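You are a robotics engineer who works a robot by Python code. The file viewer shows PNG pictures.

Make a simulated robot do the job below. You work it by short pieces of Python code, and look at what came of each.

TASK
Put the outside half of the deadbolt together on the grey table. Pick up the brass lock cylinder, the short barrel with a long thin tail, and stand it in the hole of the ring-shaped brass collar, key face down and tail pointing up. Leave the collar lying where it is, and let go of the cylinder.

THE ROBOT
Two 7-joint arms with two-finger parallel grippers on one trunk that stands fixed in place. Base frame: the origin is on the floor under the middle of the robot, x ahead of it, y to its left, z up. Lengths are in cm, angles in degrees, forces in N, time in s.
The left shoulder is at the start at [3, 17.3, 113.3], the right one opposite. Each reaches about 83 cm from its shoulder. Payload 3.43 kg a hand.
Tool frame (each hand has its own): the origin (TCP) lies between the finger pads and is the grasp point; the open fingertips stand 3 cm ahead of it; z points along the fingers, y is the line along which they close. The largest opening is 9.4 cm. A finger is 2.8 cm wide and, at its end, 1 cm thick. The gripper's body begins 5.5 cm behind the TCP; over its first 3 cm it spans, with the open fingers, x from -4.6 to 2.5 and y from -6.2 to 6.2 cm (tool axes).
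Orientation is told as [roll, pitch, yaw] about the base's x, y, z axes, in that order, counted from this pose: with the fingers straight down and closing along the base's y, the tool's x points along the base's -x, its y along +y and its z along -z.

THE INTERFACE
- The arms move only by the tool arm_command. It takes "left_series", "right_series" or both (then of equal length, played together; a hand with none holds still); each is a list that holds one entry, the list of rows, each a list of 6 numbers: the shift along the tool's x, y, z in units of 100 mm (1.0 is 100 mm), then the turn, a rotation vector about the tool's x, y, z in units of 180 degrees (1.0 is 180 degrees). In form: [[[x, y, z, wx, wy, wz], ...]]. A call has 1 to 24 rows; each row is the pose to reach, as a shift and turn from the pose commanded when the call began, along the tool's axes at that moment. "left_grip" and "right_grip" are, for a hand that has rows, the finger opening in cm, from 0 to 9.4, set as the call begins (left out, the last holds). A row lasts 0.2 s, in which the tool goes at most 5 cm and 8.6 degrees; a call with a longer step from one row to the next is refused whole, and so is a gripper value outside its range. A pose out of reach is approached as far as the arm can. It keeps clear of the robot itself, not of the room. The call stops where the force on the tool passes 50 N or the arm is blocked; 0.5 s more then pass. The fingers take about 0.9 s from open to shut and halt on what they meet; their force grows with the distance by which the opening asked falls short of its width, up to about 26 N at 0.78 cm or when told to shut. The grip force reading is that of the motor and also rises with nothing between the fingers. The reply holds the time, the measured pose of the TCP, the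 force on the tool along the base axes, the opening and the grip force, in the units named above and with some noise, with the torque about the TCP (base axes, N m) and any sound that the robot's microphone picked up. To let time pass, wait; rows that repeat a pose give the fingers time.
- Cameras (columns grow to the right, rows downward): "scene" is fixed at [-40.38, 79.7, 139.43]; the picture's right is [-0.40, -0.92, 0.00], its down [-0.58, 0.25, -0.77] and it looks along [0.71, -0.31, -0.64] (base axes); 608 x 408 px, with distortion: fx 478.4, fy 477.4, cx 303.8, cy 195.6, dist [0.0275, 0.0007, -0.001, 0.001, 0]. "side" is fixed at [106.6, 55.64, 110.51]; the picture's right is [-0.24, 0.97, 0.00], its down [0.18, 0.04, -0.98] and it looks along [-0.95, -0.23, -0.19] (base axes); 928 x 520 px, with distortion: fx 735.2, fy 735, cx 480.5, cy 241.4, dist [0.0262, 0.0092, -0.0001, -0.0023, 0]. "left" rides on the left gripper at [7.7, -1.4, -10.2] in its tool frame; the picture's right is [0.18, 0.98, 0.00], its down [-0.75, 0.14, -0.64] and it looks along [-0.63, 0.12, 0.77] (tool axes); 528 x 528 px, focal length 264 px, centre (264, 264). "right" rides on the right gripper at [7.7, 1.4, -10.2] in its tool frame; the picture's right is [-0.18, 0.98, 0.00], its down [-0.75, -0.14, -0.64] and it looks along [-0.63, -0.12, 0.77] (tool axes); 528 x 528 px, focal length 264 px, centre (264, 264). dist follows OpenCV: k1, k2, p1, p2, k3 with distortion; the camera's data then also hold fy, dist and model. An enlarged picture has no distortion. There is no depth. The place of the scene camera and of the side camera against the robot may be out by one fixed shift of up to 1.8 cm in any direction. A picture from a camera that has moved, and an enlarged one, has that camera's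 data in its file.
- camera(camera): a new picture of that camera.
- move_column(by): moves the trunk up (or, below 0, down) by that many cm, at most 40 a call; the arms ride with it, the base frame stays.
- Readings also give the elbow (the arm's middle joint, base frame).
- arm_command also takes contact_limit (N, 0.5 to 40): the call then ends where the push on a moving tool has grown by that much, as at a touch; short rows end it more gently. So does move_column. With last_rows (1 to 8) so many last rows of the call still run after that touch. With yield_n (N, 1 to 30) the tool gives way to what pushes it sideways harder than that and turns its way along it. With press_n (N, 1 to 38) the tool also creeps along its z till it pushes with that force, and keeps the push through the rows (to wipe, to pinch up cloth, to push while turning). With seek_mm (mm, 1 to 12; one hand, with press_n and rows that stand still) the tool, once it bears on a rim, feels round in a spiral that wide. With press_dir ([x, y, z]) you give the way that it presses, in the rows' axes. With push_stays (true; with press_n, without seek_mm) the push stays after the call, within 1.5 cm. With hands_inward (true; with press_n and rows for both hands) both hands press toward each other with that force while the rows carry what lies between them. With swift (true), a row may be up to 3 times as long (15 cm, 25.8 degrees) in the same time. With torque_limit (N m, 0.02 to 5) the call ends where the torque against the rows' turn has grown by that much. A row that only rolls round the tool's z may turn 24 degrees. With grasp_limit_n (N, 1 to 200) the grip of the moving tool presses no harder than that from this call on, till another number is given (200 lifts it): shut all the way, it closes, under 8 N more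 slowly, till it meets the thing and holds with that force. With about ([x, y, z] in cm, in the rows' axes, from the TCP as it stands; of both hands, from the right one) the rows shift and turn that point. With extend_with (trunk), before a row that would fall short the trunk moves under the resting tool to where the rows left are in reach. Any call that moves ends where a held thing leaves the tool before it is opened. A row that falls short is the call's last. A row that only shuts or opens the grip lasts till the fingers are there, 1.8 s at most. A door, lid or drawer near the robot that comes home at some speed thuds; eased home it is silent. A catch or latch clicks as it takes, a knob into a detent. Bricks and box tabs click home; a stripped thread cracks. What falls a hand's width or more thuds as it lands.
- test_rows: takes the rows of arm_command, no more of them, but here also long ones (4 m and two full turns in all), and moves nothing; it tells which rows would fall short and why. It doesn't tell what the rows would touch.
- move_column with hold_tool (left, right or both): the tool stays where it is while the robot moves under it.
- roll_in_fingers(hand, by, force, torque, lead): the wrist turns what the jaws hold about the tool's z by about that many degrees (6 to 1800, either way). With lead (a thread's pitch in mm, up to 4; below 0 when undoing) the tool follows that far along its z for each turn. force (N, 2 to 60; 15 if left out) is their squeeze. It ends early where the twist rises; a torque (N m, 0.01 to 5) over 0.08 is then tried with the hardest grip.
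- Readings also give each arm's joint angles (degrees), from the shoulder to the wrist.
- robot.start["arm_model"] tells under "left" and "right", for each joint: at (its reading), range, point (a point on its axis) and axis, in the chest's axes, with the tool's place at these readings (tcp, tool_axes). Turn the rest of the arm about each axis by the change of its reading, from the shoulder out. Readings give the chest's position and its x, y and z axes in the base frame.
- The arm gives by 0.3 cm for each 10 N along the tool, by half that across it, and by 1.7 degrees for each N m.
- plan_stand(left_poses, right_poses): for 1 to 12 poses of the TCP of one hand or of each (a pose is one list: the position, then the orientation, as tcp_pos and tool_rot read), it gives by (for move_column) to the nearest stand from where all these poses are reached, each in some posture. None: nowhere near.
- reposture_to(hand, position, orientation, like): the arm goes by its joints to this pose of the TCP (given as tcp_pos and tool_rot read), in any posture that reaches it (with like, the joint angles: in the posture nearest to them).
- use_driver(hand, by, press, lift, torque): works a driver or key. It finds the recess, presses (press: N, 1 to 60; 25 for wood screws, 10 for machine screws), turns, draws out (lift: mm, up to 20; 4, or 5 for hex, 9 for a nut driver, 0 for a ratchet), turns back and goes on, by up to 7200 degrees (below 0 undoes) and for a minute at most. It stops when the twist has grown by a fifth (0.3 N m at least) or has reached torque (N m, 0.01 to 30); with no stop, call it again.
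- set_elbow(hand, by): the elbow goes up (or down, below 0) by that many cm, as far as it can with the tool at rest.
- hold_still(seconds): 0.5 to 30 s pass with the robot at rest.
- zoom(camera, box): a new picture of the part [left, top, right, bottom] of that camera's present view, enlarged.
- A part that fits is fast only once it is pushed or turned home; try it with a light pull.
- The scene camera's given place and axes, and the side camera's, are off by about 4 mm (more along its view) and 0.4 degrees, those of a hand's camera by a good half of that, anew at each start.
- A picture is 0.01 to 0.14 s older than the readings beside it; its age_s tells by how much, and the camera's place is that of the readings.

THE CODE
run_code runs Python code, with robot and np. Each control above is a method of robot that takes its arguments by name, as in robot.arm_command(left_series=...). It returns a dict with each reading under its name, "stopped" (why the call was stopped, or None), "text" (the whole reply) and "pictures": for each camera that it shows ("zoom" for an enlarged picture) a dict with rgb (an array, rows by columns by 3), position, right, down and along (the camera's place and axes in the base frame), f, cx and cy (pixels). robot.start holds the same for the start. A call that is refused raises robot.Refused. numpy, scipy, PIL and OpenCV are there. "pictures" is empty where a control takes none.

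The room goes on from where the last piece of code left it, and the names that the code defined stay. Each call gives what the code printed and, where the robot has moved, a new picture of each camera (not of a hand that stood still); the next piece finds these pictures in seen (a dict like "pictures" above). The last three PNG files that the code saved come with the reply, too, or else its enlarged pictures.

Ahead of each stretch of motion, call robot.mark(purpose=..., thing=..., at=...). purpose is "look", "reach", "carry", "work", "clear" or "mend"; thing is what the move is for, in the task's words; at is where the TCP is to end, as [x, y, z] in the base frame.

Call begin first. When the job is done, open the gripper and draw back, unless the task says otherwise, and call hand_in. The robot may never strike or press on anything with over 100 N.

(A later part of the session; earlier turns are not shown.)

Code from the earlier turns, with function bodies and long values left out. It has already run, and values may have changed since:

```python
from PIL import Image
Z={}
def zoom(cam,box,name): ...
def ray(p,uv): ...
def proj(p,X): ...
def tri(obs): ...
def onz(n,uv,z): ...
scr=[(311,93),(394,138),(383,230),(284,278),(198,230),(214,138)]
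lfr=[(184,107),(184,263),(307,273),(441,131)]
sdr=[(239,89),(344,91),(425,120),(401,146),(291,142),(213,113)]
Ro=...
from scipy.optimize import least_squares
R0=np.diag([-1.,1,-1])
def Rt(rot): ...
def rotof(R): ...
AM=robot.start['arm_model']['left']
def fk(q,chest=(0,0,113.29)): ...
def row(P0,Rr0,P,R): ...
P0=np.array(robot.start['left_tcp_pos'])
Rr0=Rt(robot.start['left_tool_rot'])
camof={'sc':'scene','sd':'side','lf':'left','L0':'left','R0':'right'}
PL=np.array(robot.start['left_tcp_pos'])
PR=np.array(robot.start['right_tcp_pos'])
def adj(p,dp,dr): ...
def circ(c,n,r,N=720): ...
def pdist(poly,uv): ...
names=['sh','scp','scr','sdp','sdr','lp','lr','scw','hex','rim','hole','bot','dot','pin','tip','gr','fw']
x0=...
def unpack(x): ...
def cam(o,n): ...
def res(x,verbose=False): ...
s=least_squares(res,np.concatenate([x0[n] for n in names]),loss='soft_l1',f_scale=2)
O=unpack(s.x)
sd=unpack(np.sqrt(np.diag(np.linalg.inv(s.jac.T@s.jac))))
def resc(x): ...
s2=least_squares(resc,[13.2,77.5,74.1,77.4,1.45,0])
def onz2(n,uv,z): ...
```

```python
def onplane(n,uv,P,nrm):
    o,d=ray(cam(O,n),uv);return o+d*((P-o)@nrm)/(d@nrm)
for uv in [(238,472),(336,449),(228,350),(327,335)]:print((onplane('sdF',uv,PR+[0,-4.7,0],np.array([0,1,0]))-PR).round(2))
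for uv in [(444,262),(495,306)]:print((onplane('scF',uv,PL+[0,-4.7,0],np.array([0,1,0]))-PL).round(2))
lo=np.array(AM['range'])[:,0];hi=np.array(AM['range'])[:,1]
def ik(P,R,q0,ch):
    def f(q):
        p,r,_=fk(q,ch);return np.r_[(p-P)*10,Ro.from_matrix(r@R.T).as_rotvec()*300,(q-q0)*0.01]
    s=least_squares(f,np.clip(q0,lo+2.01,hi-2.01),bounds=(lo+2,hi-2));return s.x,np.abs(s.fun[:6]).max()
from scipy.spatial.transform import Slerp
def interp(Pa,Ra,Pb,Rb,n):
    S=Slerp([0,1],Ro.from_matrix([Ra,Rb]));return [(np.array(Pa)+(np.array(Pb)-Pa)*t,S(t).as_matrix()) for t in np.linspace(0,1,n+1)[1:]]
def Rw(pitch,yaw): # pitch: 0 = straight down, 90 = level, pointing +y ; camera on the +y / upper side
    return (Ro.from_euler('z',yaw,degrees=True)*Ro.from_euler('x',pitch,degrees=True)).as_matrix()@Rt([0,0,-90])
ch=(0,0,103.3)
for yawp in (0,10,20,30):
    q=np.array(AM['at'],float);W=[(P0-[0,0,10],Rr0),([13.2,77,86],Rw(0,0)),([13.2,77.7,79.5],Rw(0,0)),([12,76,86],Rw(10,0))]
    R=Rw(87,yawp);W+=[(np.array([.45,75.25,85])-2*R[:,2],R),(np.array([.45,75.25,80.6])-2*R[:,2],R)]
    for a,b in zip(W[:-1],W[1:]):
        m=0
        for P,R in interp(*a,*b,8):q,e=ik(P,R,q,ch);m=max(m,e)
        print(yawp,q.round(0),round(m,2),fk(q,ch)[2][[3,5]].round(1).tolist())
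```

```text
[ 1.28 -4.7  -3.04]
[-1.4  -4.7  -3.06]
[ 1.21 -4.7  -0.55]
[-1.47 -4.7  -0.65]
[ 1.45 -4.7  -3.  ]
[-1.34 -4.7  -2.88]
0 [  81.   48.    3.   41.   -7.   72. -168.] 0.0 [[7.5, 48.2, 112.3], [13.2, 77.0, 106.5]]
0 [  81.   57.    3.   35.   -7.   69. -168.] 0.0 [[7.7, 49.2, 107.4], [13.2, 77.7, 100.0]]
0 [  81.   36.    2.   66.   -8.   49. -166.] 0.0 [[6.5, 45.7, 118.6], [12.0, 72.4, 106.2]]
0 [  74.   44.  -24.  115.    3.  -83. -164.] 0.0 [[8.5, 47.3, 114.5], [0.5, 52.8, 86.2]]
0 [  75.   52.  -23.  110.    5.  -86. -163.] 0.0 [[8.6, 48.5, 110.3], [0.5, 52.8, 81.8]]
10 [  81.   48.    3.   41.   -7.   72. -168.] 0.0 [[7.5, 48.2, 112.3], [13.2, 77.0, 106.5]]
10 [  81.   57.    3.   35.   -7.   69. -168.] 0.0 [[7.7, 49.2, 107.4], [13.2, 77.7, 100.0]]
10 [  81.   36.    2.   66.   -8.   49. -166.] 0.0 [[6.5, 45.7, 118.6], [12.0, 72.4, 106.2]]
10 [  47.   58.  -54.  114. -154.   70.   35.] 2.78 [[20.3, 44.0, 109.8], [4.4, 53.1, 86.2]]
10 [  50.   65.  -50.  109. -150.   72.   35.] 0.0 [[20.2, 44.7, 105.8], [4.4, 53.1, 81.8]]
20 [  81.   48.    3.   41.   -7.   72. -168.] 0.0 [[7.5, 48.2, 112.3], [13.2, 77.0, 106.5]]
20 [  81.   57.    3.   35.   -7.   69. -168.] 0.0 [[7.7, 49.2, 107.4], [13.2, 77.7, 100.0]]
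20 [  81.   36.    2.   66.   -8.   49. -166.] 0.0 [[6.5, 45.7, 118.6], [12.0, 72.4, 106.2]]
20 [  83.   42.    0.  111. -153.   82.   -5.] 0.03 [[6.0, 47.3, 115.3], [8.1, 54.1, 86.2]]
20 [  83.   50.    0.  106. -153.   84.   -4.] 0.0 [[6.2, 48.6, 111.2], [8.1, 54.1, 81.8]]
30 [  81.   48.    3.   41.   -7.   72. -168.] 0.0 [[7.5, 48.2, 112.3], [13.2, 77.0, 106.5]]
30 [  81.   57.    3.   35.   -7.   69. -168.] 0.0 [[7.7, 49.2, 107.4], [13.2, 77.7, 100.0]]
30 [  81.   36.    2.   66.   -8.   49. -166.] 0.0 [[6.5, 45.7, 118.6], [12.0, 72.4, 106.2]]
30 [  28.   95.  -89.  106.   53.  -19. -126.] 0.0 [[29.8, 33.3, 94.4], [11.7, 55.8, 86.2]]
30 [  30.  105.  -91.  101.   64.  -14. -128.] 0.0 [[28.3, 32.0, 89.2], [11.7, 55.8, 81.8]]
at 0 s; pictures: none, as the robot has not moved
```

```python
robot.mark(purpose="reach",thing="brass lock cylinder",at=[13.2,77.6,79.55])
last=robot.move_column(by=-12)
print(last['text'])
Pc=np.array([14.68,52.66,last['left_tcp_pos'][2]]);Rc=Rr0.copy()
def rows_of(poses,Pc,Rc): return [row(Pc,Rc,P,R) for P,R in poses]
for phi in (0,1,2,3):
    Rg=Rw(-phi,0);G=np.array([13.2,77.65,77.55])-2*Rg[:,2]
    W=[(G+[0,-0.3,6],Rg),(G,Rg)]
    print(phi,robot.test_rows(left_series=[rows_of(W,Pc,Rc)])['text'])
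Rg=Rw(0,0);G=np.array([13.2,77.65,79.55])
for yawp in (0,10,15,20,25,30,40):
    Rp=Rw(87,yawp);H=np.array([.45,75.25,84.5])-2*Rp[:,2]
    W=[(G+[0,-0.3,6],Rg),(G,Rg),(G+[0,-1,4],Rg)]+interp(G+[0,-1,4],Rg,H,Rp,8)+[(H-[0,0,4],Rp)]
    print(yawp,robot.test_rows(left_series=[rows_of(W,Pc,Rc)])['text'])
```

```text
time: 2.0
left_tcp_pos: [14.84, 52.65, 95.12]
left_tool_rot: [0.1, 0.0, 0.0]
left_wrist_force: [0.2, -0.2, -0.4]
left_torque: [0.03, 0.01, -0.02]
left_gripper_width: 9.41
left_finger_force: 0.1
left_joint angles: [60.1, -3.9, -7.0, 113.8, -10.3, 51.9, -62.0]
left_elbow: [3.34, 30.01, 130.98]
right_tcp_pos: [46.96, 5.79, 87.17]
right_tool_rot: [0.0, 0.0, 0.0]
right_wrist_force: [0.8, 0.2, 0.2]
right_torque: [0.01, -0.01, 0.0]
right_gripper_width: 9.38
right_finger_force: 0.0
right_joint angles: [-35.8, 51.5, -11.0, 86.3, -11.3, 52.8, 35.8]
right_elbow: [25.72, -8.71, 122.79]
trunk travel left (down, up): [-13.0, 28.0]
chest position: [0.02, 0.02, 101.36]
chest axes: [[1.0, 0.0, 0.0], [0.0, 1.0, 0.0], [0.0, 0.0, 1.0]]
0 every row is in reach
1 every row is in reach
2 every row is in reach
3 every row is in reach
0 every row is in reach
10 every row is in reach
15 every row is in reach
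20 every row is in reach
25 every row is in reach
30 every row is in reach
40 every row is in reach
at 2 s; pictures: scene, right, left, side
```

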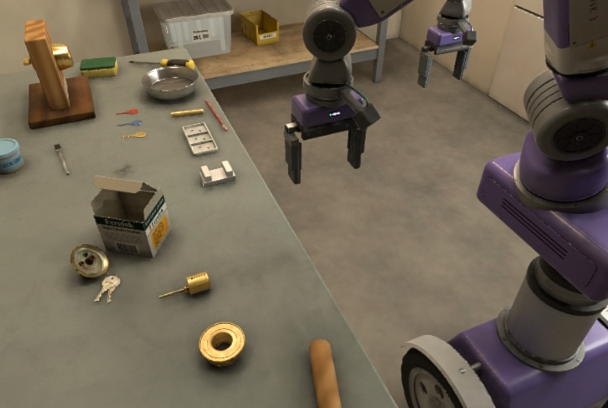

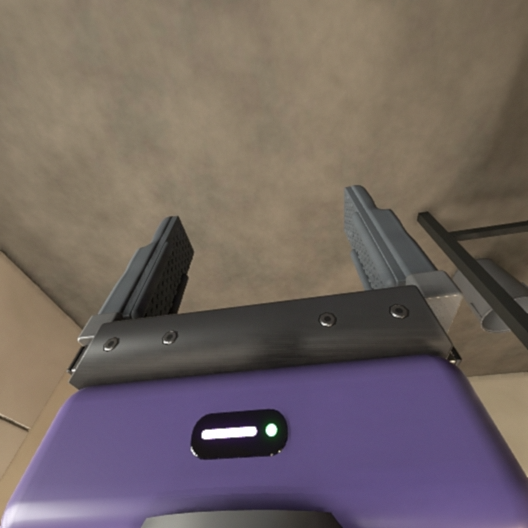

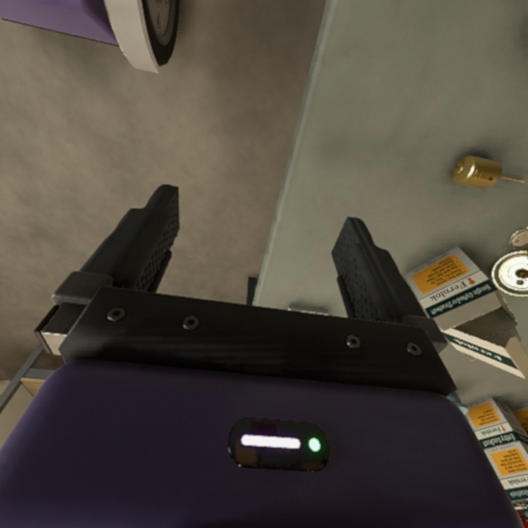

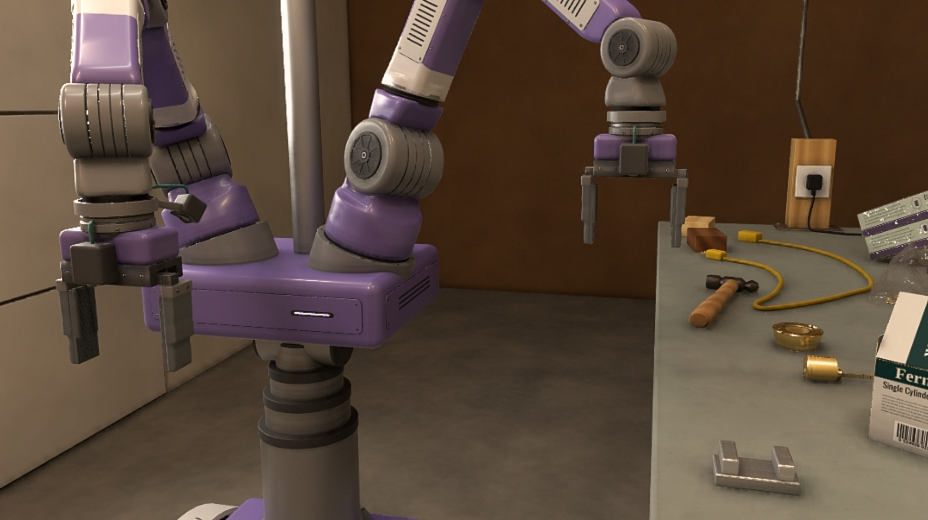

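```python
Pc=np.array([14.75,52.63,95.1]);Rc=Rt([0,0,0])
def ease(n):
    t=np.linspace(0,1,n+1)[1:];return 0.35*t+0.65*(1-np.cos(np.pi*t))/2
def short(r):
    print({k:r[k] for k in ('stopped','time','left_tcp_pos','left_tool_rot','left_wrist_force','left_torque','left_gripper_width','left_finger_force','left_joint angles','left_elbow','chest position')})
def go(poses,grip=None,**kw):
    global Pc,Rc,last
    rows=rows_of(poses,Pc,Rc)
    if grip is not None:kw['left_grip']=grip
    last=robot.arm_command(left_series=[rows],**kw);short(last)
    if last['stopped']:
        print(last['text']);Pc=np.array(last['left_tcp_pos']);Rc=Rt(last['left_tool_rot'])
    else: Pc,Rc=np.array(poses[-1][0],float),poses[-1][1]
    return last
def bez(pts,t):
    pts=[np.array(p,float) for p in pts]
    while len(pts)>1:pts=[a+(b-a)*t for a,b in zip(pts[:-1],pts[1:])]
    return pts[0]
Rg=Rw(-1,0);Hv=np.array([13.2,77.6,84.0])
S=Slerp([0,1],Ro.from_matrix([Rc,Rg]))
poses=[(bez([Pc,[13.2,76,93],Hv],t),S(t).as_matrix()) for t in ease(16)]
print(robot.test_rows(left_series=[rows_of(poses,Pc,Rc)])['text'])
robot.mark(purpose="reach",thing="brass lock cylinder",at=[13.2,77.7,79.55])
go(poses,grip=5.0)
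zoom('left',[150,100,400,350],'lf4')
zoom('side',[745,290,900,397],'sd4')
zoom('scene',[140,215,250,315],'sc5')
```

```text
every row is in reach
{'stopped': None, 'time': 5.6, 'left_tcp_pos': [13.19, 77.69, 83.91], 'left_tool_rot': [-0.1, -0.7, -90.0], 'left_wrist_force': [-0.1, 0.2, 0.0], 'left_torque': [0.02, -0.01, -0.03], 'left_gripper_width': 5.01, 'left_finger_force': 0.0, 'left_joint angles': [79.9, 51.6, 1.0, 32.7, -4.6, 76.9, -169.0], 'left_elbow': [7.94, 48.6, 108.08], 'chest position': [0.02, 0.02, 101.35]}
lf4 {'position': array([11.84, 85.29, 94.05]), 'right': array([ 0.9829,  0.1839, -0.0057]), 'down': array([ 0.1431, -0.745 ,  0.6516]), 'along': array([ 0.1156, -0.6413, -0.7586]), 'f': 558.7, 'cx': 240.8, 'cy': 346.4, 'age_s': 0.044, 'rgb': (528, 528, 3)}
sd4 {'position': array([106.6 ,  55.64, 110.51]), 'right': array([-0.2356,  0.9719,  0.    ]), 'down': array([ 0.1814,  0.044 , -0.9824]), 'along': array([-0.9548, -0.2315, -0.1866]), 'f': 3566.9, 'cx': -1188.4, 'cy': -234.3, 'age_s': 0.074, 'rgb': (518, 928, 3)}
sc5 {'position': array([-40.38,  79.7 , 139.43]), 'right': array([-0.3976, -0.9176,  0.    ]), 'down': array([-0.5832,  0.2527, -0.772 ]), 'along': array([ 0.7084, -0.3069, -0.6356]), 'f': 1956.9, 'cx': 748.1, 'cy': -79.5, 'age_s': 0.1, 'rgb': (410, 608, 3)}
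at 6 s; pictures: scene, left, side, lf4.png, sd4.png, sc5.png
```

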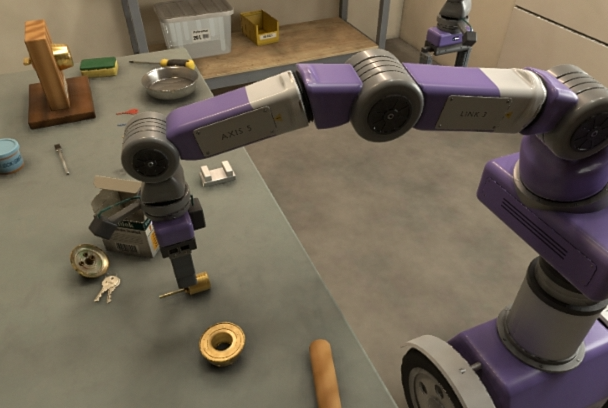

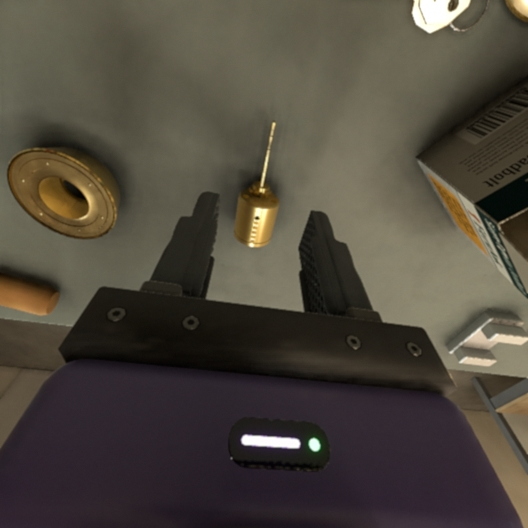

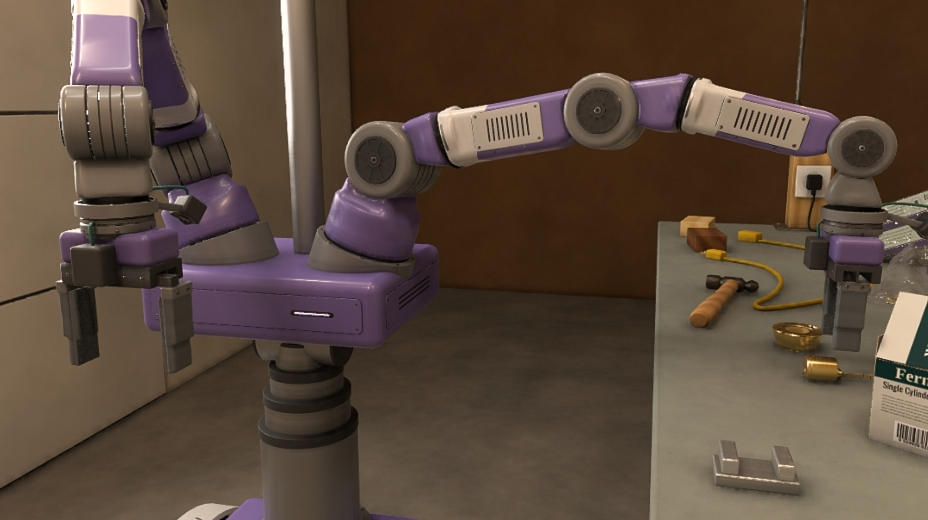

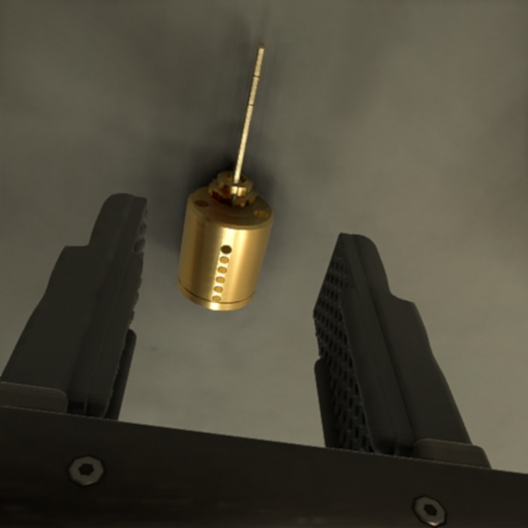

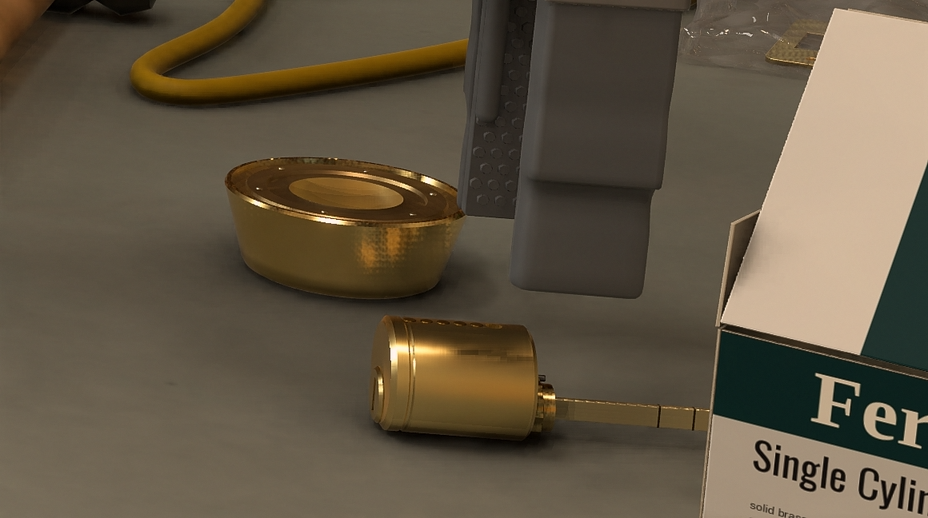

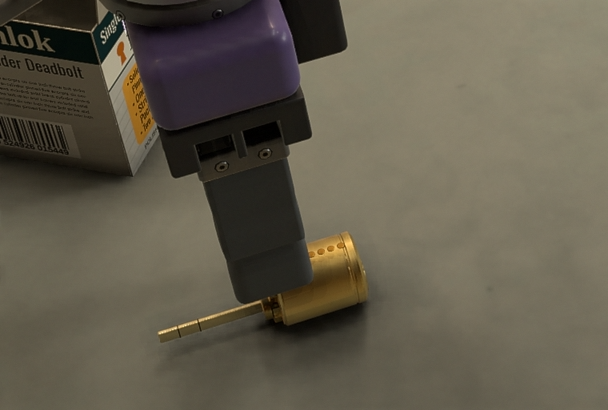

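```python
from PIL import ImageDraw
lp_t=R0.T@O['lp'];lr_t=R0.T@O['lr']
def camc(n,Rtool=None):
    if camof[n[:2]]!='left':return cam(O,n)
    return adj(Z[n],Rtool@lp_t,Rtool@lr_t)
def overlay(n,curves,Rtool=None,sc=2,name=None):
    p=camc(n,Rtool);im=Image.fromarray(p['rgb']);im=im.resize((im.width*sc,im.height*sc),Image.BICUBIC);d=ImageDraw.Draw(im)
    for C,col in curves:
        uv=(proj(p,C)+0.5)*sc-0.5
        if len(uv)==1:d.ellipse([uv[0,0]-2,uv[0,1]-2,uv[0,0]+2,uv[0,1]+2],outline=col)
        else:d.line([tuple(u) for u in uv],fill=col,width=1)
    im.save(name or n+'_o.png')
def fingers(P,R,w):
    out=[]
    for s_ in(1,-1):
        out.append((np.array([P+R@[x,s_*y,3] for x,y in[(1.37,w/2),(-1.37,w/2),(-1.37,w/2+1),(1.37,w/2+1),(1.37,w/2)]]),'cyan'))
    return out
def collar():
    cx,cy,zr,rr,ph=O['hex']
    return [(circ([cx,cy,O['rim'][1]],[0,0,1],O['rim'][0]),'lime'),(circ([cx,cy,O['hole'][1]],[0,0,1],O['hole'][0]),'lime')]
Pm=np.array(last['left_tcp_pos']);Rm=Rt(last['left_tool_rot'])
cv=fingers(Pm,Rm,5.0)+collar()+[(circ([13.15,74.12,77.5],[0,1,0],1.44),'red'),(circ([13.17,77.4,77.5],[0,1,0],1.44),'red'),(O['dot'][None],'blue'),(O['tip'][None],'blue')]
zoom('left',[0,120,140,260],'lf5')
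overlay('lf4',cv,Rm);overlay('lf5',cv,Rm);overlay('sd4',cv,sc=1)
print(fk(last['left_joint angles'],last['chest position'])[0],Pc)
```

```text
lf5 {'position': array([11.84, 85.29, 94.05]), 'right': array([ 0.9829,  0.1839, -0.0057]), 'down': array([ 0.1431, -0.745 ,  0.6516]), 'along': array([ 0.1156, -0.6413, -0.7586]), 'f': 997.7, 'cx': 995.7, 'cy': 543.1, 'age_s': 0.044, 'rgb': (528, 528, 3)}
[13.17508654 77.602542   84.01874511] [13.2 77.6 84. ]
at 6 s; pictures: lf4_o.png, lf5_o.png, sd4_o.png
```

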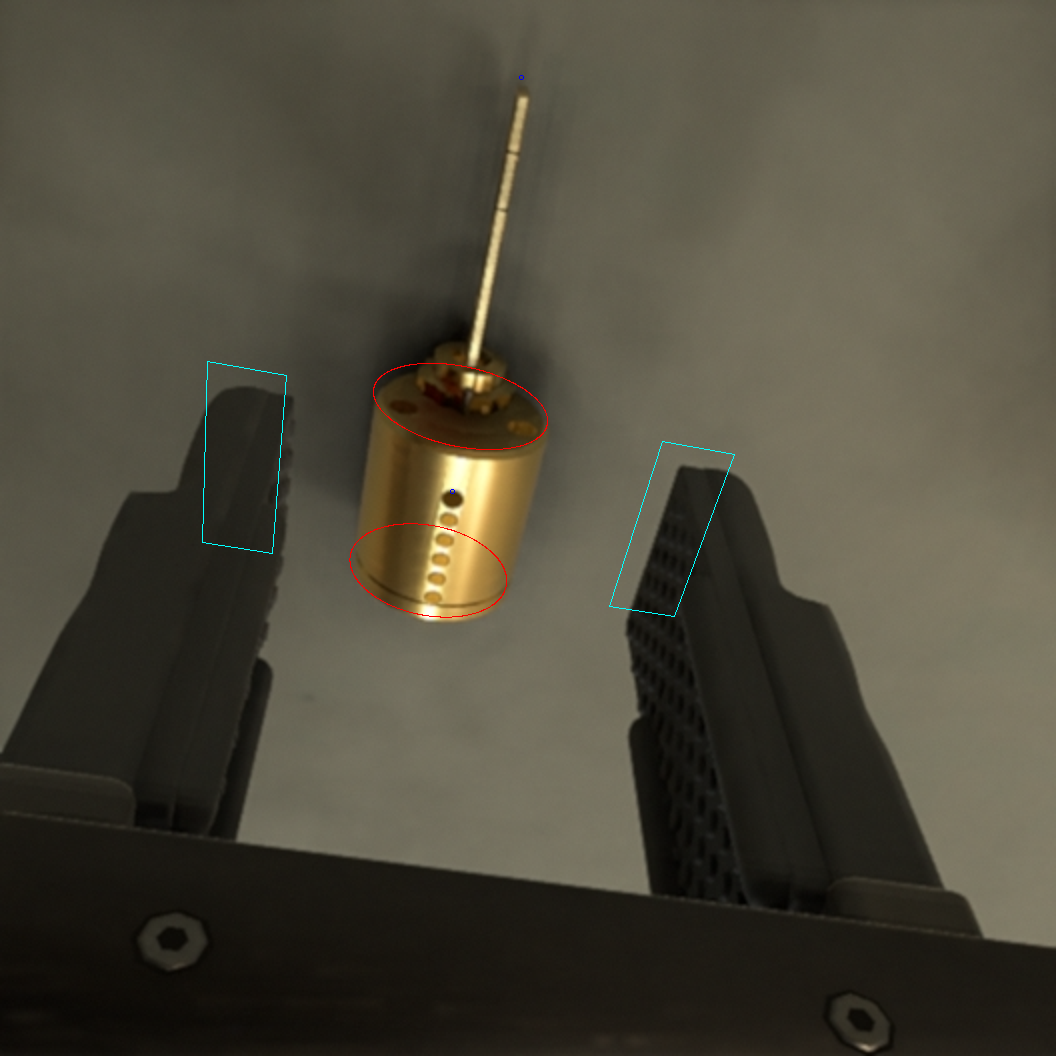

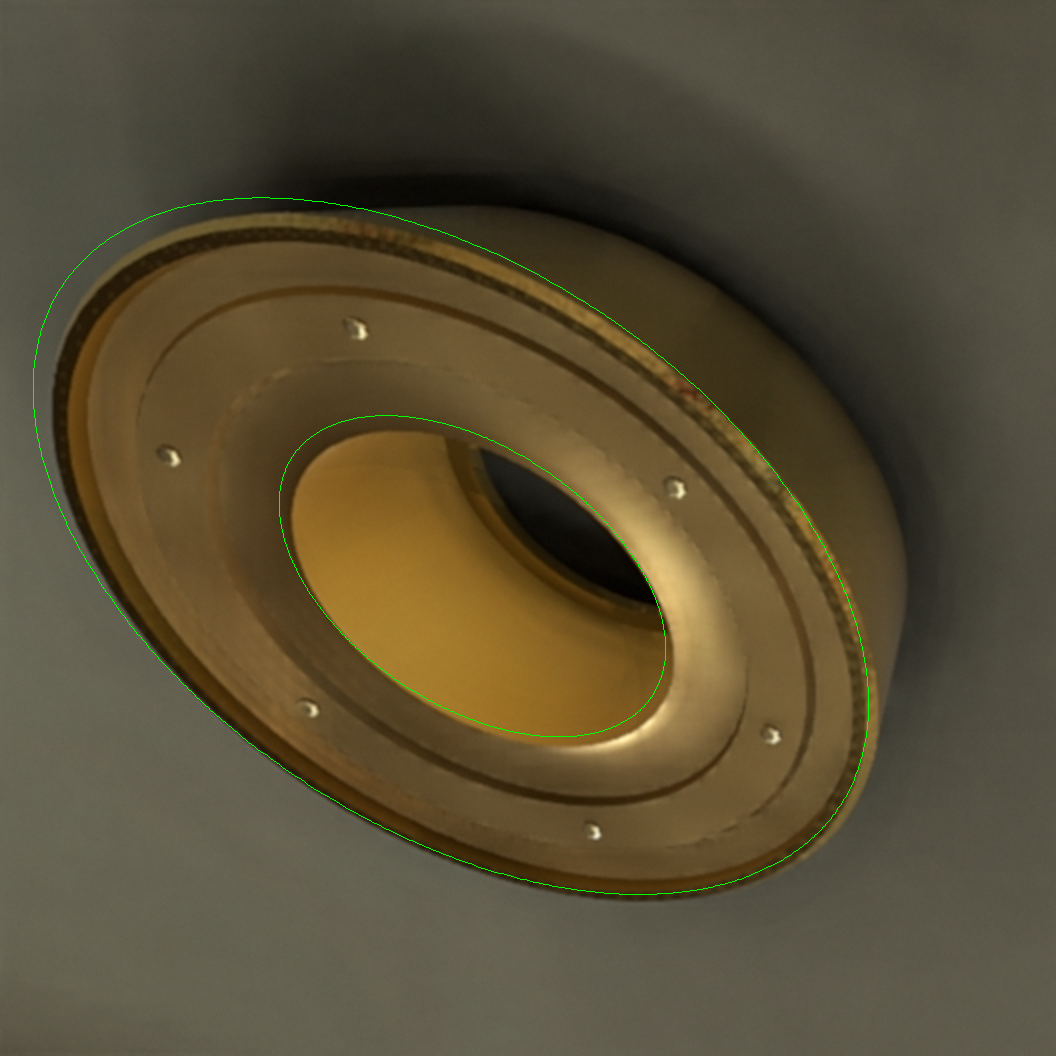

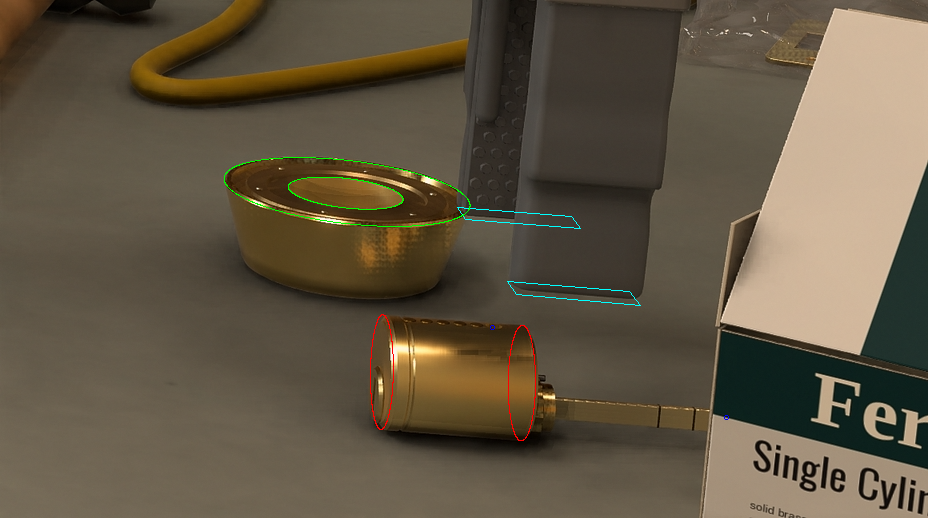

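```python
p0=Z['L0'];MA=R0.T@np.c_[p0['right'],p0['down'],p0['along']]
u,_,vt=np.linalg.svd(MA);MA=u@vt
STOP={0:(np.array([14.70,52.64,107.06]),Rt([0,0,0])),1:(np.array([13.19,77.63,83.98]),Rw(-0.85,0))}
stopof={'L0':0,'lf1':0,'lf2':0,'lf3':0,'lf4':1,'lf5':1}
x1={n:list(O[n]) for n in names};x1['lp']=[0,0,0];x1['lr']=[0,0,0];x1['t0']=[0]*6;x1['t1']=[0]*6;x1['fw']=[1.35,3.0,0.0];x1['cyl']=list(s2.x)
def unpack1(x):
    o={};i=0
    for n in x1:o[n]=x[i:i+len(x1[n])];i+=len(x1[n])
    return o
def tool(o,k):
    P,R=STOP[k];t=o.get('t%d'%k,np.zeros(6));return P+t[:3],Ro.from_rotvec(np.radians(t[3:])).as_matrix()@R
def cam1(o,n):
    if camof[n[:2]]!='left':return cam(o,n)
    P,R=tool(o,stopof[n]);q=dict(Z[n]);q['position']=P+R@(np.array([7.7,-1.4,-10.2])+o['lp'])
    A=R@Ro.from_rotvec(np.radians(o['lr'])).as_matrix()@MA
    q['right'],q['down'],q['along']=A.T;return q
def res1(x,verbose=False):
    o=unpack1(x);r=[]
    r+=list(o['sh']/1.0)+list(o['scp']/.3)+list(o['sdp']/.3)+list(o['scr']/.3)+list(o['sdr']/.3)+list(o['lp']/.2)+list(o['lr']/.25)
    for k in('t0','t1'):r+=list(o[k][:3]/.05)+list(o[k][3:]/.12)
    r+=[(o['fw'][1]-3)/.06,o['fw'][2]/.05]
    def pt(n,X,uv,s=1.5):
        e=(proj(cam1(o,n),X)[0]-uv);r.extend(e/s)
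        if verbose:print(n,uv,e.round(1),end='; ')
    def cv(n,C,uvs,s=1.5):
        P=proj(cam1(o,n),C);e=[pdist(P,np.array(u,float)) for u in uvs];r.extend(np.array(e)/s)
        if verbose:print(n,'curve',np.round(e,1))
    sx,y1,y2,sz=o['scw'];Pa,Ra=tool(o,0);Pb,Rb=tool(o,1)
    for y,uv in zip((y2,y1,-y1,-y2),[(221,178),(263,170),(362,153),(402,146)]):pt('scL',Pa+Ra@[sx,y,sz],uv,2)
    for y,uv in zip((-y2,-y1,y1,y2),[(115,315),(190,323),(353,342),(414,349)]):pt('L0',Pa+Ra@[sx,y,sz],uv,2)
    for y,uv in zip((-y1,y1),[(86,470),(430,510)]):pt('lf4',Pb+Rb@[sx,y,sz],uv,2)
    for y,uv in zip((-y2,-y1,y1,y2),[(344,218),(394,218),(517,217),(570,216)]):pt('sdL',Pa+Ra@[-sx,y,sz],uv,2)
    for y,uv in zip((-y2,y1,y2),[(156,292),(269,293),(303,293)]):pt('sdR',PR+R0@[-sx,y,sz],uv,3)
    w,tz,dw=o['fw'];h=4.7+dw
    pt('scF',Pa+Ra@[w,-h,tz],(495,306),2);pt('scF',Pa+Ra@[-w,-h,tz],(444,262),2);pt('scF',Pa+Ra@[w,h,tz],(149,382),2)
    pt('sdF',PR+R0@[-w,-h,tz],(238,472),4);pt('sdF',PR+R0@[w,-h,tz],(336,449),4)
    h=2.5+dw
    pt('lf4',Pb+Rb@[w,h,tz],(340,233),1.5);pt('lf4',Pb+Rb@[-w,h,tz],(313,311),2);pt('lf4',Pb+Rb@[w,-h,tz],(146,198),1.5)
    pt('sd4',Pb+Rb@[-w,-h,tz],(467,216),2);pt('sc5',Pb+Rb@[w,-h-0.9,tz],(240,304),4);pt('sc5',Pb+Rb@[-w,-h-0.9,tz],(313,283),4)
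    cx,cy,zr,rr,ph=o['hex']
    H=lambda k:np.array([cx+rr*np.cos(ph+np.radians(-23.5-60*k)),cy+rr*np.sin(ph+np.radians(-23.5-60*k)),zr])
    for k,uv in enumerate(scr):pt('sc3',H(k),uv)
    for k,uv in zip((1,0,5,4),lfr):pt('lf3',H(k),uv)
    for k,uv in zip((2,3,4,5,0,1),sdr):pt('sd2',H(k),uv)
    for k,uv in enumerate([(385.5,367),(296.5,415.5),(154,354.5),(84,228),(177.5,164),(337.5,244)]):pt('lf5',H(k),uv)
    C=circ([cx,cy,o['rim'][1]],[0,0,1],o['rim'][0],240)
    cv('sc3',C,[(310,63),(441,165),(154,205),(215,97),(405,92)]);cv('sd2',C,[(171,105),(472,135),(260,74),(400,92)]);cv('lf3',C,[(113,225),(215,347),(420,232),(510,82)])
    cv('lf5',C,[(26,210),(140,106),(320,450),(438,355),(130,370)])
    C=circ([cx,cy,o['hole'][1]],[0,0,1],o['hole'][0],240)
    cv('sc3',C,[(300,127),(365,177),(230,194),(288,244),(345,222),(255,146)]);cv('sd2',C,[(248,112),(390,126),(300,100),(330,137)]);cv('lf3',C,[(218,175),(275,230),(409,65),(360,2),(365,170)])
    cv('lf5',C,[(146,260),(195,215),(280,372),(336,332),(200,342)])
    C=circ([cx,cy,o['bot'][1]],[0,0,1],o['bot'][0],240)
    cv('sc3',C,[(290,343),(340,334),(245,333),(385,305)]);cv('sd2',C,[(340,248),(250,236),(400,244),(205,216),(432,232)]);cv('lf3',C,[(86,205),(97,140),(95,255)])
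    pt('sc2',o['dot'],(338,161));pt('lf2',o['dot'],(237,260));pt('sd2',o['dot'],(500,283),3);pt('lf4',o['dot'],(226,249),1)
    pt('sc2',o['pin'],(420,136));pt('lf2',o['pin'],(158,243));pt('sd2',o['pin'],(399,275),4);pt('lf4',o['pin'],(216.5,298.5),1)
    pt('sc2',o['tip'],(117,288),3);pt('lf2',o['tip'],(407,282),3);pt('lf4',o['tip'],(261,45),3)
    cx,cz,y0,y1,R,yaw=o['cyl'];ax=np.array([np.sin(yaw),np.cos(yaw),0]);c=np.array([cx,76,cz])
    def line(n,uvs):
        p=cam1(o,n)
        for uv in uvs:
            oo,d=ray(p,uv);nn=np.cross(d,ax);nn/=np.linalg.norm(nn);r.append((abs((c-oo)@nn)-R)/0.03)
    line('sc2',[(320,147),(370,132),(405,122),(345,266),(400,250),(440,236)]);line('sd2',[(420,273),(480,277),(530,280),(410,414),(470,418),(530,421)]);line('lf2',[(190,165),(230,174),(265,182),(130,297),(170,304),(205,310)])
    line('lf4',[(185,215),(179,270),(271,228),(257,285)])
    cc=lambda y,rad:circ(c+ax*(y-76),ax,rad,240)
    cv('sc2',cc(y1,R-.03),[(303,172),(312,205),(322,245)]);cv('sd2',cc(y1,R-.03),[(553,320),(554,360)]);cv('lf2',cc(y1,R-.03),[(283,220),(262,275),(240,298)])
    cv('lf2',cc(y0,R-.12),[(158,185),(143,230),(112,268),(76,250)]);cv('sd2',cc(y0,R-.12),[(373,310),(372,360),(351,320)])
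    r.extend(o['gr']-O['gr'])
    return np.array(r)
s=least_squares(res1,np.concatenate([x1[n] for n in x1]),loss='soft_l1',f_scale=2)
O1=unpack1(s.x);res1(s.x,True)
sd=unpack1(np.sqrt(np.diag(np.linalg.inv(s.jac.T@s.jac))))
np.set_printoptions(suppress=True)
for n in x1:print(n,O1[n].round(3),sd[n].round(2))
```

```text
scL (221, 178) [-0.4 -0.2]; scL (263, 170) [-0.1  0.5]; scL (362, 153) [-0.6  0.2]; scL (402, 146) [-0.8  0.3]; L0 (115, 315) [ 0.  -1.2]; L0 (190, 323) [ 0.4 -0.3]; L0 (353, 342) [ 0.4 -0.2]; L0 (414, 349) [ 0.6 -0. ]; lf4 (86, 470) [-0.6  0.3]; lf4 (430, 510) [-0.4  0.7]; sdL (344, 218) [-0.   0.4]; sdL (394, 218) [ 0.3 -0.3]; sdL (517, 217) [ 0.2 -0.8]; sdL (570, 216) [-0.8 -0.4]; sdR (156, 292) [-0.9  0.4]; sdR (269, 293) [-0.3  1.2]; sdR (303, 293) [-0.   1.7]; scF (495, 306) [-1.4  1. ]; scF (444, 262) [ 1.4 -0.6]; scF (149, 382) [ 0.3 -0.5]; sdF (238, 472) [-0.  -0.5]; sdF (336, 449) [-0.6 -1.1]; lf4 (340, 233) [-0.6 -1. ]; lf4 (313, 311) [-0.1 -0.3]; lf4 (146, 198) [0.9 0.2]; sd4 (467, 216) [-0.2 -1.4]; sc5 (240, 304) [1.  1.6]; sc5 (313, 283) [-1.2 -0. ]; sc3 (311, 93) [-0.   0.6]; sc3 (394, 138) [ 0.7 -0.4]; sc3 (383, 230) [ 0.6 -0.4]; sc3 (284, 278) [-0.3 -0.2]; sc3 (198, 230) [0.1 0.1]; sc3 (214, 138) [0.2 0.1]; lf3 (184, 107) [1.4 1.3]; lf3 (184, 263) [0.7 0.2]; lf3 (307, 273) [0.1 0.6]; lf3 (441, 131) [0.2 0. ]; sd2 (239, 89) [ 0.8 -0.7]; sd2 (344, 91) [0.6 0.6]; sd2 (425, 120) [ 1.  -0.4]; sd2 (401, 146) [ 0.1 -0.8]; sd2 (291, 142) [ 1.  -0.3]; sd2 (213, 113) [-0.8 -0.3]; lf5 (385.5, 367) [ 0.2 -0.3]; lf5 (296.5, 415.5) [-0.3 -0.8]; lf5 (154, 354.5) [ 0.2 -1.3]; lf5 (84, 228) [ 0.2 -0.9]; lf5 (177.5, 164) [ 0.3 -0.5]; lf5 (337.5, 244) [ 0.3 -1. ]; sc3 curve [ 0.5 -0.3 -1.3 -1.1  1.3]
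sd2 curve [-1.   0.4  2.1  1.7]
lf3 curve [ 1.2  0.  -0.1  1.7]
lf5 curve [-0.8  1.4 -0.6 -0.8 -3.4]
sc3 curve [ 0.7 -0.2  0.5  0.2  0.4 -0. ]
sd2 curve [ 0.6  0.6 -0.8 -0.8]
lf3 curve [-0.5  0.7 -0.   0.2 -0.1]
lf5 curve [ 0.   0.3 -1.3 -1.4 -0.4]
sc3 curve [ 0.1 -0.6  0.7 -1.6]
sd2 curve [-0.2  2.  -1.4  0.7  2. ]
lf3 curve [-0.4 -1.8  0.9]
sc2 (338, 161) [0.7 0.6]; lf2 (237, 260) [0.5 0.2]; sd2 (500, 283) [-0.2 -0.7]; lf4 (226, 249) [0.4 0. ]; sc2 (420, 136) [0.9 0.4]; lf2 (158, 243) [1.  0.5]; sd2 (399, 275) [-2.8  0.2]; lf4 (216.5, 298.5) [ 0.4 -0.1]; sc2 (117, 288) [-0.5 -1.1]; lf2 (407, 282) [-0.6 -1.1]; lf4 (261, 45) [-0.  -0.7]; sc2 curve [-0.5 -1.   0.1]
sd2 curve [-2.5 -2.2]
lf2 curve [2.4 0.7 1.6]
lf2 curve [-5.6 -2.8  0.8  1.6]
sd2 curve [ 1.9  2.6 -0.6]
sh [-0.32   0.112 -1.09 ] [0.23 0.24 0.24]
scp [-0.145  0.118 -0.12 ] [0.24 0.26 0.24]
scr [0.047 0.056 0.388] [0.12 0.14 0.12]
sdp [ 0.115 -0.107  0.032] [0.23 0.26 0.24]
sdr [-0.07   0.051  0.036] [0.07 0.1  0.11]
lp [ 0.323  0.074 -0.263] [0.05 0.02 0.08]
lr [ 0.224 -0.085 -0.119] [0.09 0.13 0.12]
scw [ 2.436  2.144  3.93  -6.379] [0.05 0.02 0.03 0.07]
hex [ 0.281 75.202 78.367  2.4    0.011] [0.06 0.06 0.08 0.01 0.  ]
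rim [ 3.252 78.35 ] [0.01 0.08]
hole [ 1.517 78.312] [0.01 0.08]
bot [ 2.581 76.02 ] [0.02 0.09]
dot [13.05  76.554 78.831] [0.05 0.05 0.09]
pin [13.06  74.578 78.824] [0.05 0.05 0.09]
tip [13.023 82.106 76.947] [0.07 0.07 0.12]
gr [13.195 80.622 76.944] [1. 1. 1.]
fw [1.334 3.017 0.081] [0.02 0.06 0.02]
t0 [-0.011 -0.002  0.001  0.03   0.009  0.022] [0.05 0.04 0.04 0.09 0.11 0.1 ]
t1 [ 0.021 -0.01  -0.005 -0.03   0.105  0.01 ] [0.05 0.04 0.04 0.12 0.12 0.1 ]
cyl [13.039 77.402 74.054 77.352  1.436  0.005] [0.05 0.08 0.05 0.05 0.01 0.01]
at 6 s; pictures: none, as the robot has not moved
```

```python
Rg=Rw(-1,-0.2);G=np.array([13.04,77.53,77.42])-2*Rg[:,2]
S=Slerp([0,1],Ro.from_matrix([Rc,Rg]))
poses=[(bez([Pc,[G[0],G[1],82],G],t),S(t).as_matrix()) for t in ease(5)]
robot.mark(purpose="reach",thing="brass lock cylinder",at=[float(v) for v in G.round(2)])
go(poses,grip=4.2)
go([(G,Rg)],grip=0)
zoom('left',[170,110,370,310],'lf6')
zoom('side',[745,310,900,397],'sd6')
zoom('scene',[150,245,230,315],'sc6')
```

```text
{'stopped': None, 'time': 7.0, 'left_tcp_pos': [12.96, 77.44, 79.41], 'left_tool_rot': [-0.1, -0.8, -90.0], 'left_wrist_force': [-0.5, 0.1, -0.5], 'left_torque': [-0.04, -0.01, 0.0], 'left_gripper_width': 4.22, 'left_finger_force': 0.0, 'left_joint angles': [80.4, 55.1, 1.1, 34.2, -4.6, 71.8, -169.0], 'left_elbow': [7.83, 48.94, 106.17], 'chest position': [0.02, 0.03, 101.35]}
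{'stopped': None, 'time': 8.0, 'left_tcp_pos': [12.95, 77.44, 79.39], 'left_tool_rot': [-0.1, -0.9, -90.3], 'left_wrist_force': [0.1, 0.3, 0.0], 'left_torque': [-0.04, 0.04, -0.03], 'left_gripper_width': 2.88, 'left_finger_force': 26.6, 'left_joint angles': [80.4, 55.1, 1.2, 34.2, -4.7, 71.8, -169.5], 'left_elbow': [7.83, 48.94, 106.17], 'chest position': [0.02, 0.02, 101.35]}
lf6 {'position': array([11.81, 85.39, 89.55]), 'right': array([ 0.9838,  0.1791, -0.0045]), 'down': array([ 0.1385, -0.7446,  0.6531]), 'along': array([ 0.1136, -0.6432, -0.7573]), 'f': 698.4, 'cx': 248.2, 'cy': 406.6, 'age_s': 0.046, 'rgb': (528, 528, 3)}
sd6 {'position': array([106.6 ,  55.64, 110.51]), 'right': array([-0.2356,  0.9719,  0.    ]), 'down': array([ 0.1814,  0.044 , -0.9824]), 'along': array([-0.9548, -0.2315, -0.1866]), 'f': 4384.6, 'cx': -1566.9, 'cy': -406.8, 'age_s': 0.075, 'rgb': (518, 928, 3)}
sc6 {'position': array([-40.38,  79.7 , 139.43]), 'right': array([-0.3976, -0.9176,  0.    ]), 'down': array([-0.5832,  0.2527, -0.772 ]), 'along': array([ 0.7084, -0.3069, -0.6356]), 'f': 2797.8, 'cx': 968.3, 'cy': -289.2, 'age_s': 0.102, 'rgb': (410, 608, 3)}
at 8 s; pictures: scene, left, side, lf6.png, sd6.png, sc6.png
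```

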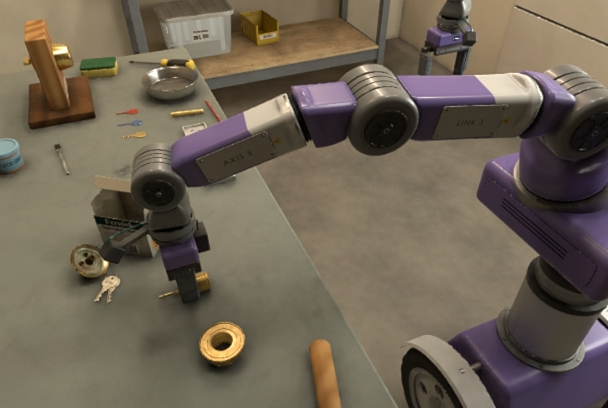

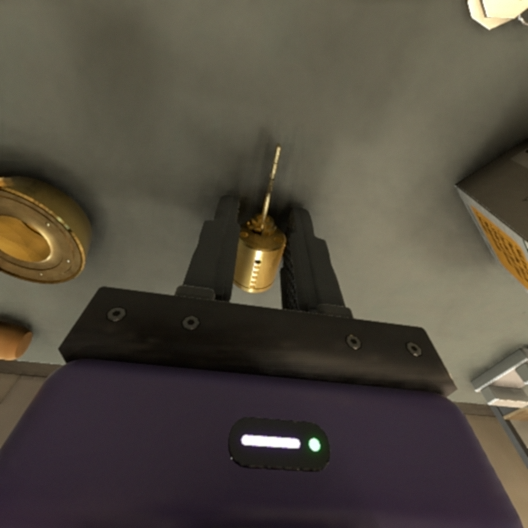

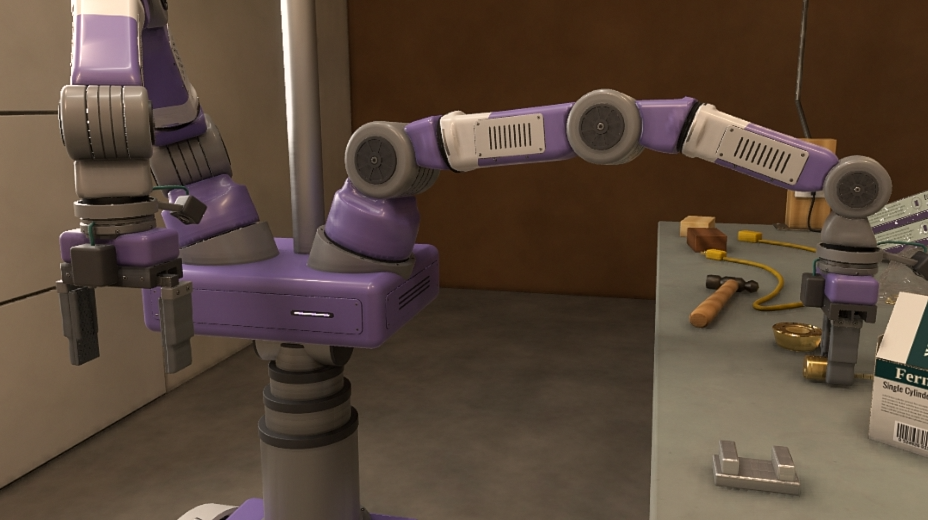

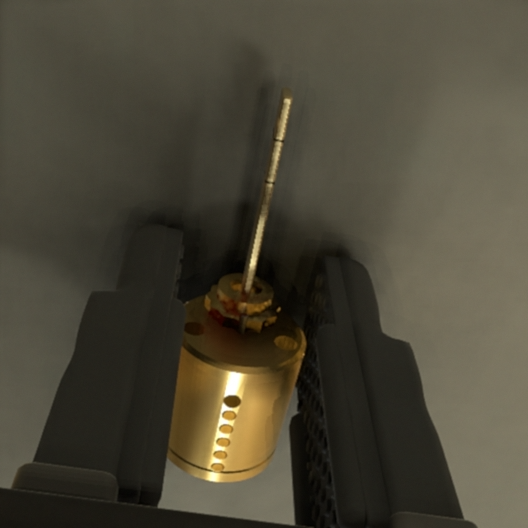

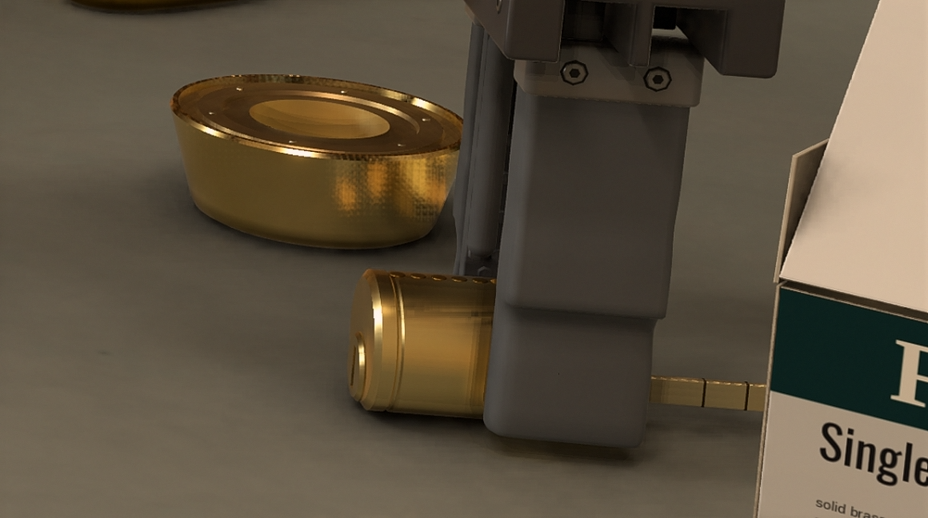

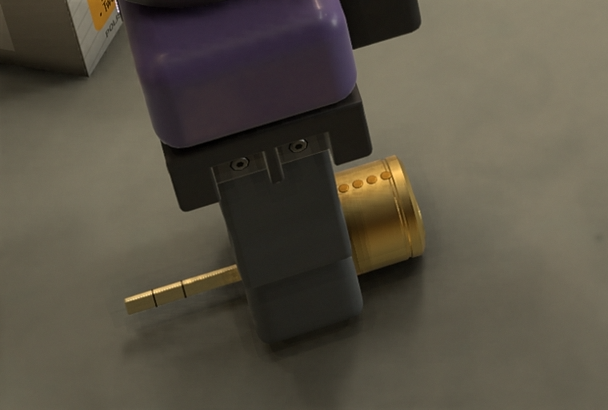

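```python
Kt=Rg.T@(np.array([13.04,74.05,77.42])-G);Bt=Rg.T@(np.array([13.04,77.35,77.42])-G);print(Kt,Bt)
HC=np.array([0.28,75.20,78.33])
def dls(path,q,ch,w=0.0):
    out=[]
    for P,R in path:
        for it in range(4):
            p,r,pts=fk(q,ch);J=np.zeros((6,7));Je=np.zeros(7)
            for i in range(7):
                qq=q.copy();qq[i]+=.01;p2,r2,pp=fk(qq,ch);J[:3,i]=(p2-p)/.01;J[3:,i]=Ro.from_matrix(r2@r.T).as_rotvec()*20/.01;Je[i]=(pp[3,2]-pts[3,2])/.01
            e=np.r_[P-p,Ro.from_matrix(R@r.T).as_rotvec()*20]
            Ji=J.T@np.linalg.inv(J@J.T+1e-5*np.eye(6));q=np.clip(q+Ji@e+(np.eye(7)-Ji@J)@Je*w,lo,hi)
        out.append(q.copy())
    return np.array(out)
def sm(t): t=np.clip(t,0,1);return t*t*(3-2*t)
def carry(yawp,bump,n=24,pitch=87):
    Rp=Rw(pitch,yawp);E=HC+[0,0,1.2]-Rp@Kt+Rp@Bt;S0=G+Rg@Bt;out=[]
    for t in ease(n):
        B=bez([S0,S0+[0,-0.5,10],E+[2,-1,5],E],t)
        u=np.clip((t-0.04)/0.93,0,1);u=0.5*u+0.5*sm(u)
        R=Rw(-1+(pitch+1)*u,-0.2+(yawp+.2)*sm((t-0.02)/0.45)+bump*np.sin(np.pi*t)**2)
        out.append((B-R@Bt,R))
    return out
q0=np.array(last['left_joint angles'],float)
for yawp,bump in((22,0),(25,10),(30,0),(35,0)):
  for w in (0,3):
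    pa=carry(yawp,bump);Q=dls(pa,q0,(0,0,101.35),w)
    print(yawp,bump,w,'end',Q[-1].round(0),'min j6',Q[:,5].min().round(0),'max step',np.abs(np.diff(Q,axis=0)).max(0).round(0),fk(Q[-1],(0,0,101.35))[2][[3,5]].round(1).tolist())
  print(robot.test_rows(left_series=[rows_of(pa,Pc,Rc)])['text'], max(np.degrees(Ro.from_matrix(a[1].T@b[1]).magnitude()) for a,b in zip(pa[:-1],pa[1:])))
```

```text
[-3.47944878  0.01214747  2.060734  ] [-0.17997149  0.00062832  2.00314141]
22 0 0 end [  31.  110. -100.  110.   20.  -23.  -80.] min j6 -28.0 max step [14. 13. 19.  7.  9. 12. 15.] [[27.5, 31.2, 85.3], [8.6, 54.5, 84.2]]
22 0 3 end [ 30. 103. -94. 110.  29. -26. -95.] min j6 -28.0 max step [14. 13. 19.  7. 10. 12. 15.] [[28.6, 32.5, 88.4], [8.6, 54.5, 84.2]]
every row is in reach 6.792897051615565
25 10 0 end [  32.  118. -108.  109.   -6.  -17.  -47.] min j6 -21.0 max step [ 9. 15. 14.  7.  9. 10. 13.] [[25.7, 29.7, 81.8], [9.7, 55.0, 84.3]]
25 10 3 end [  32.  116. -106.  109.   -1.  -17.  -54.] min j6 -20.0 max step [ 9. 15. 14.  7.  9. 11. 14.] [[26.2, 30.0, 82.5], [9.7, 54.9, 84.2]]
every row is in reach 7.903097587804546
30 0 0 end [  30.  112. -104.  106.   -6.  -10.  -53.] min j6 -16.0 max step [11. 14. 16.  7.  9. 10. 14.] [[27.4, 30.5, 84.5], [11.4, 55.8, 84.2]]
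30 0 3 end [  30.  111. -103.  106.   -0.  -10.  -59.] min j6 -16.0 max step [11. 14. 16.  7.  9. 10. 14.] [[27.6, 30.6, 84.9], [11.4, 55.8, 84.2]]
every row is in reach 7.395185985379632
35 0 0 end [  29.  108. -102.  103.  -23.   -2.  -39.] min j6 -7.0 max step [ 9. 13. 14.  7.  9.  8. 13.] [[28.3, 31.1, 86.4], [13.1, 56.9, 84.2]]
35 0 3 end [  29.  108. -102.  103.  -22.   -2.  -41.] min j6 -8.0 max step [ 9. 13. 14.  7.  9.  8. 14.] [[28.3, 31.1, 86.4], [13.1, 56.9, 84.2]]
every row is in reach 7.955107061683453
at 8 s; pictures: scene, side
```

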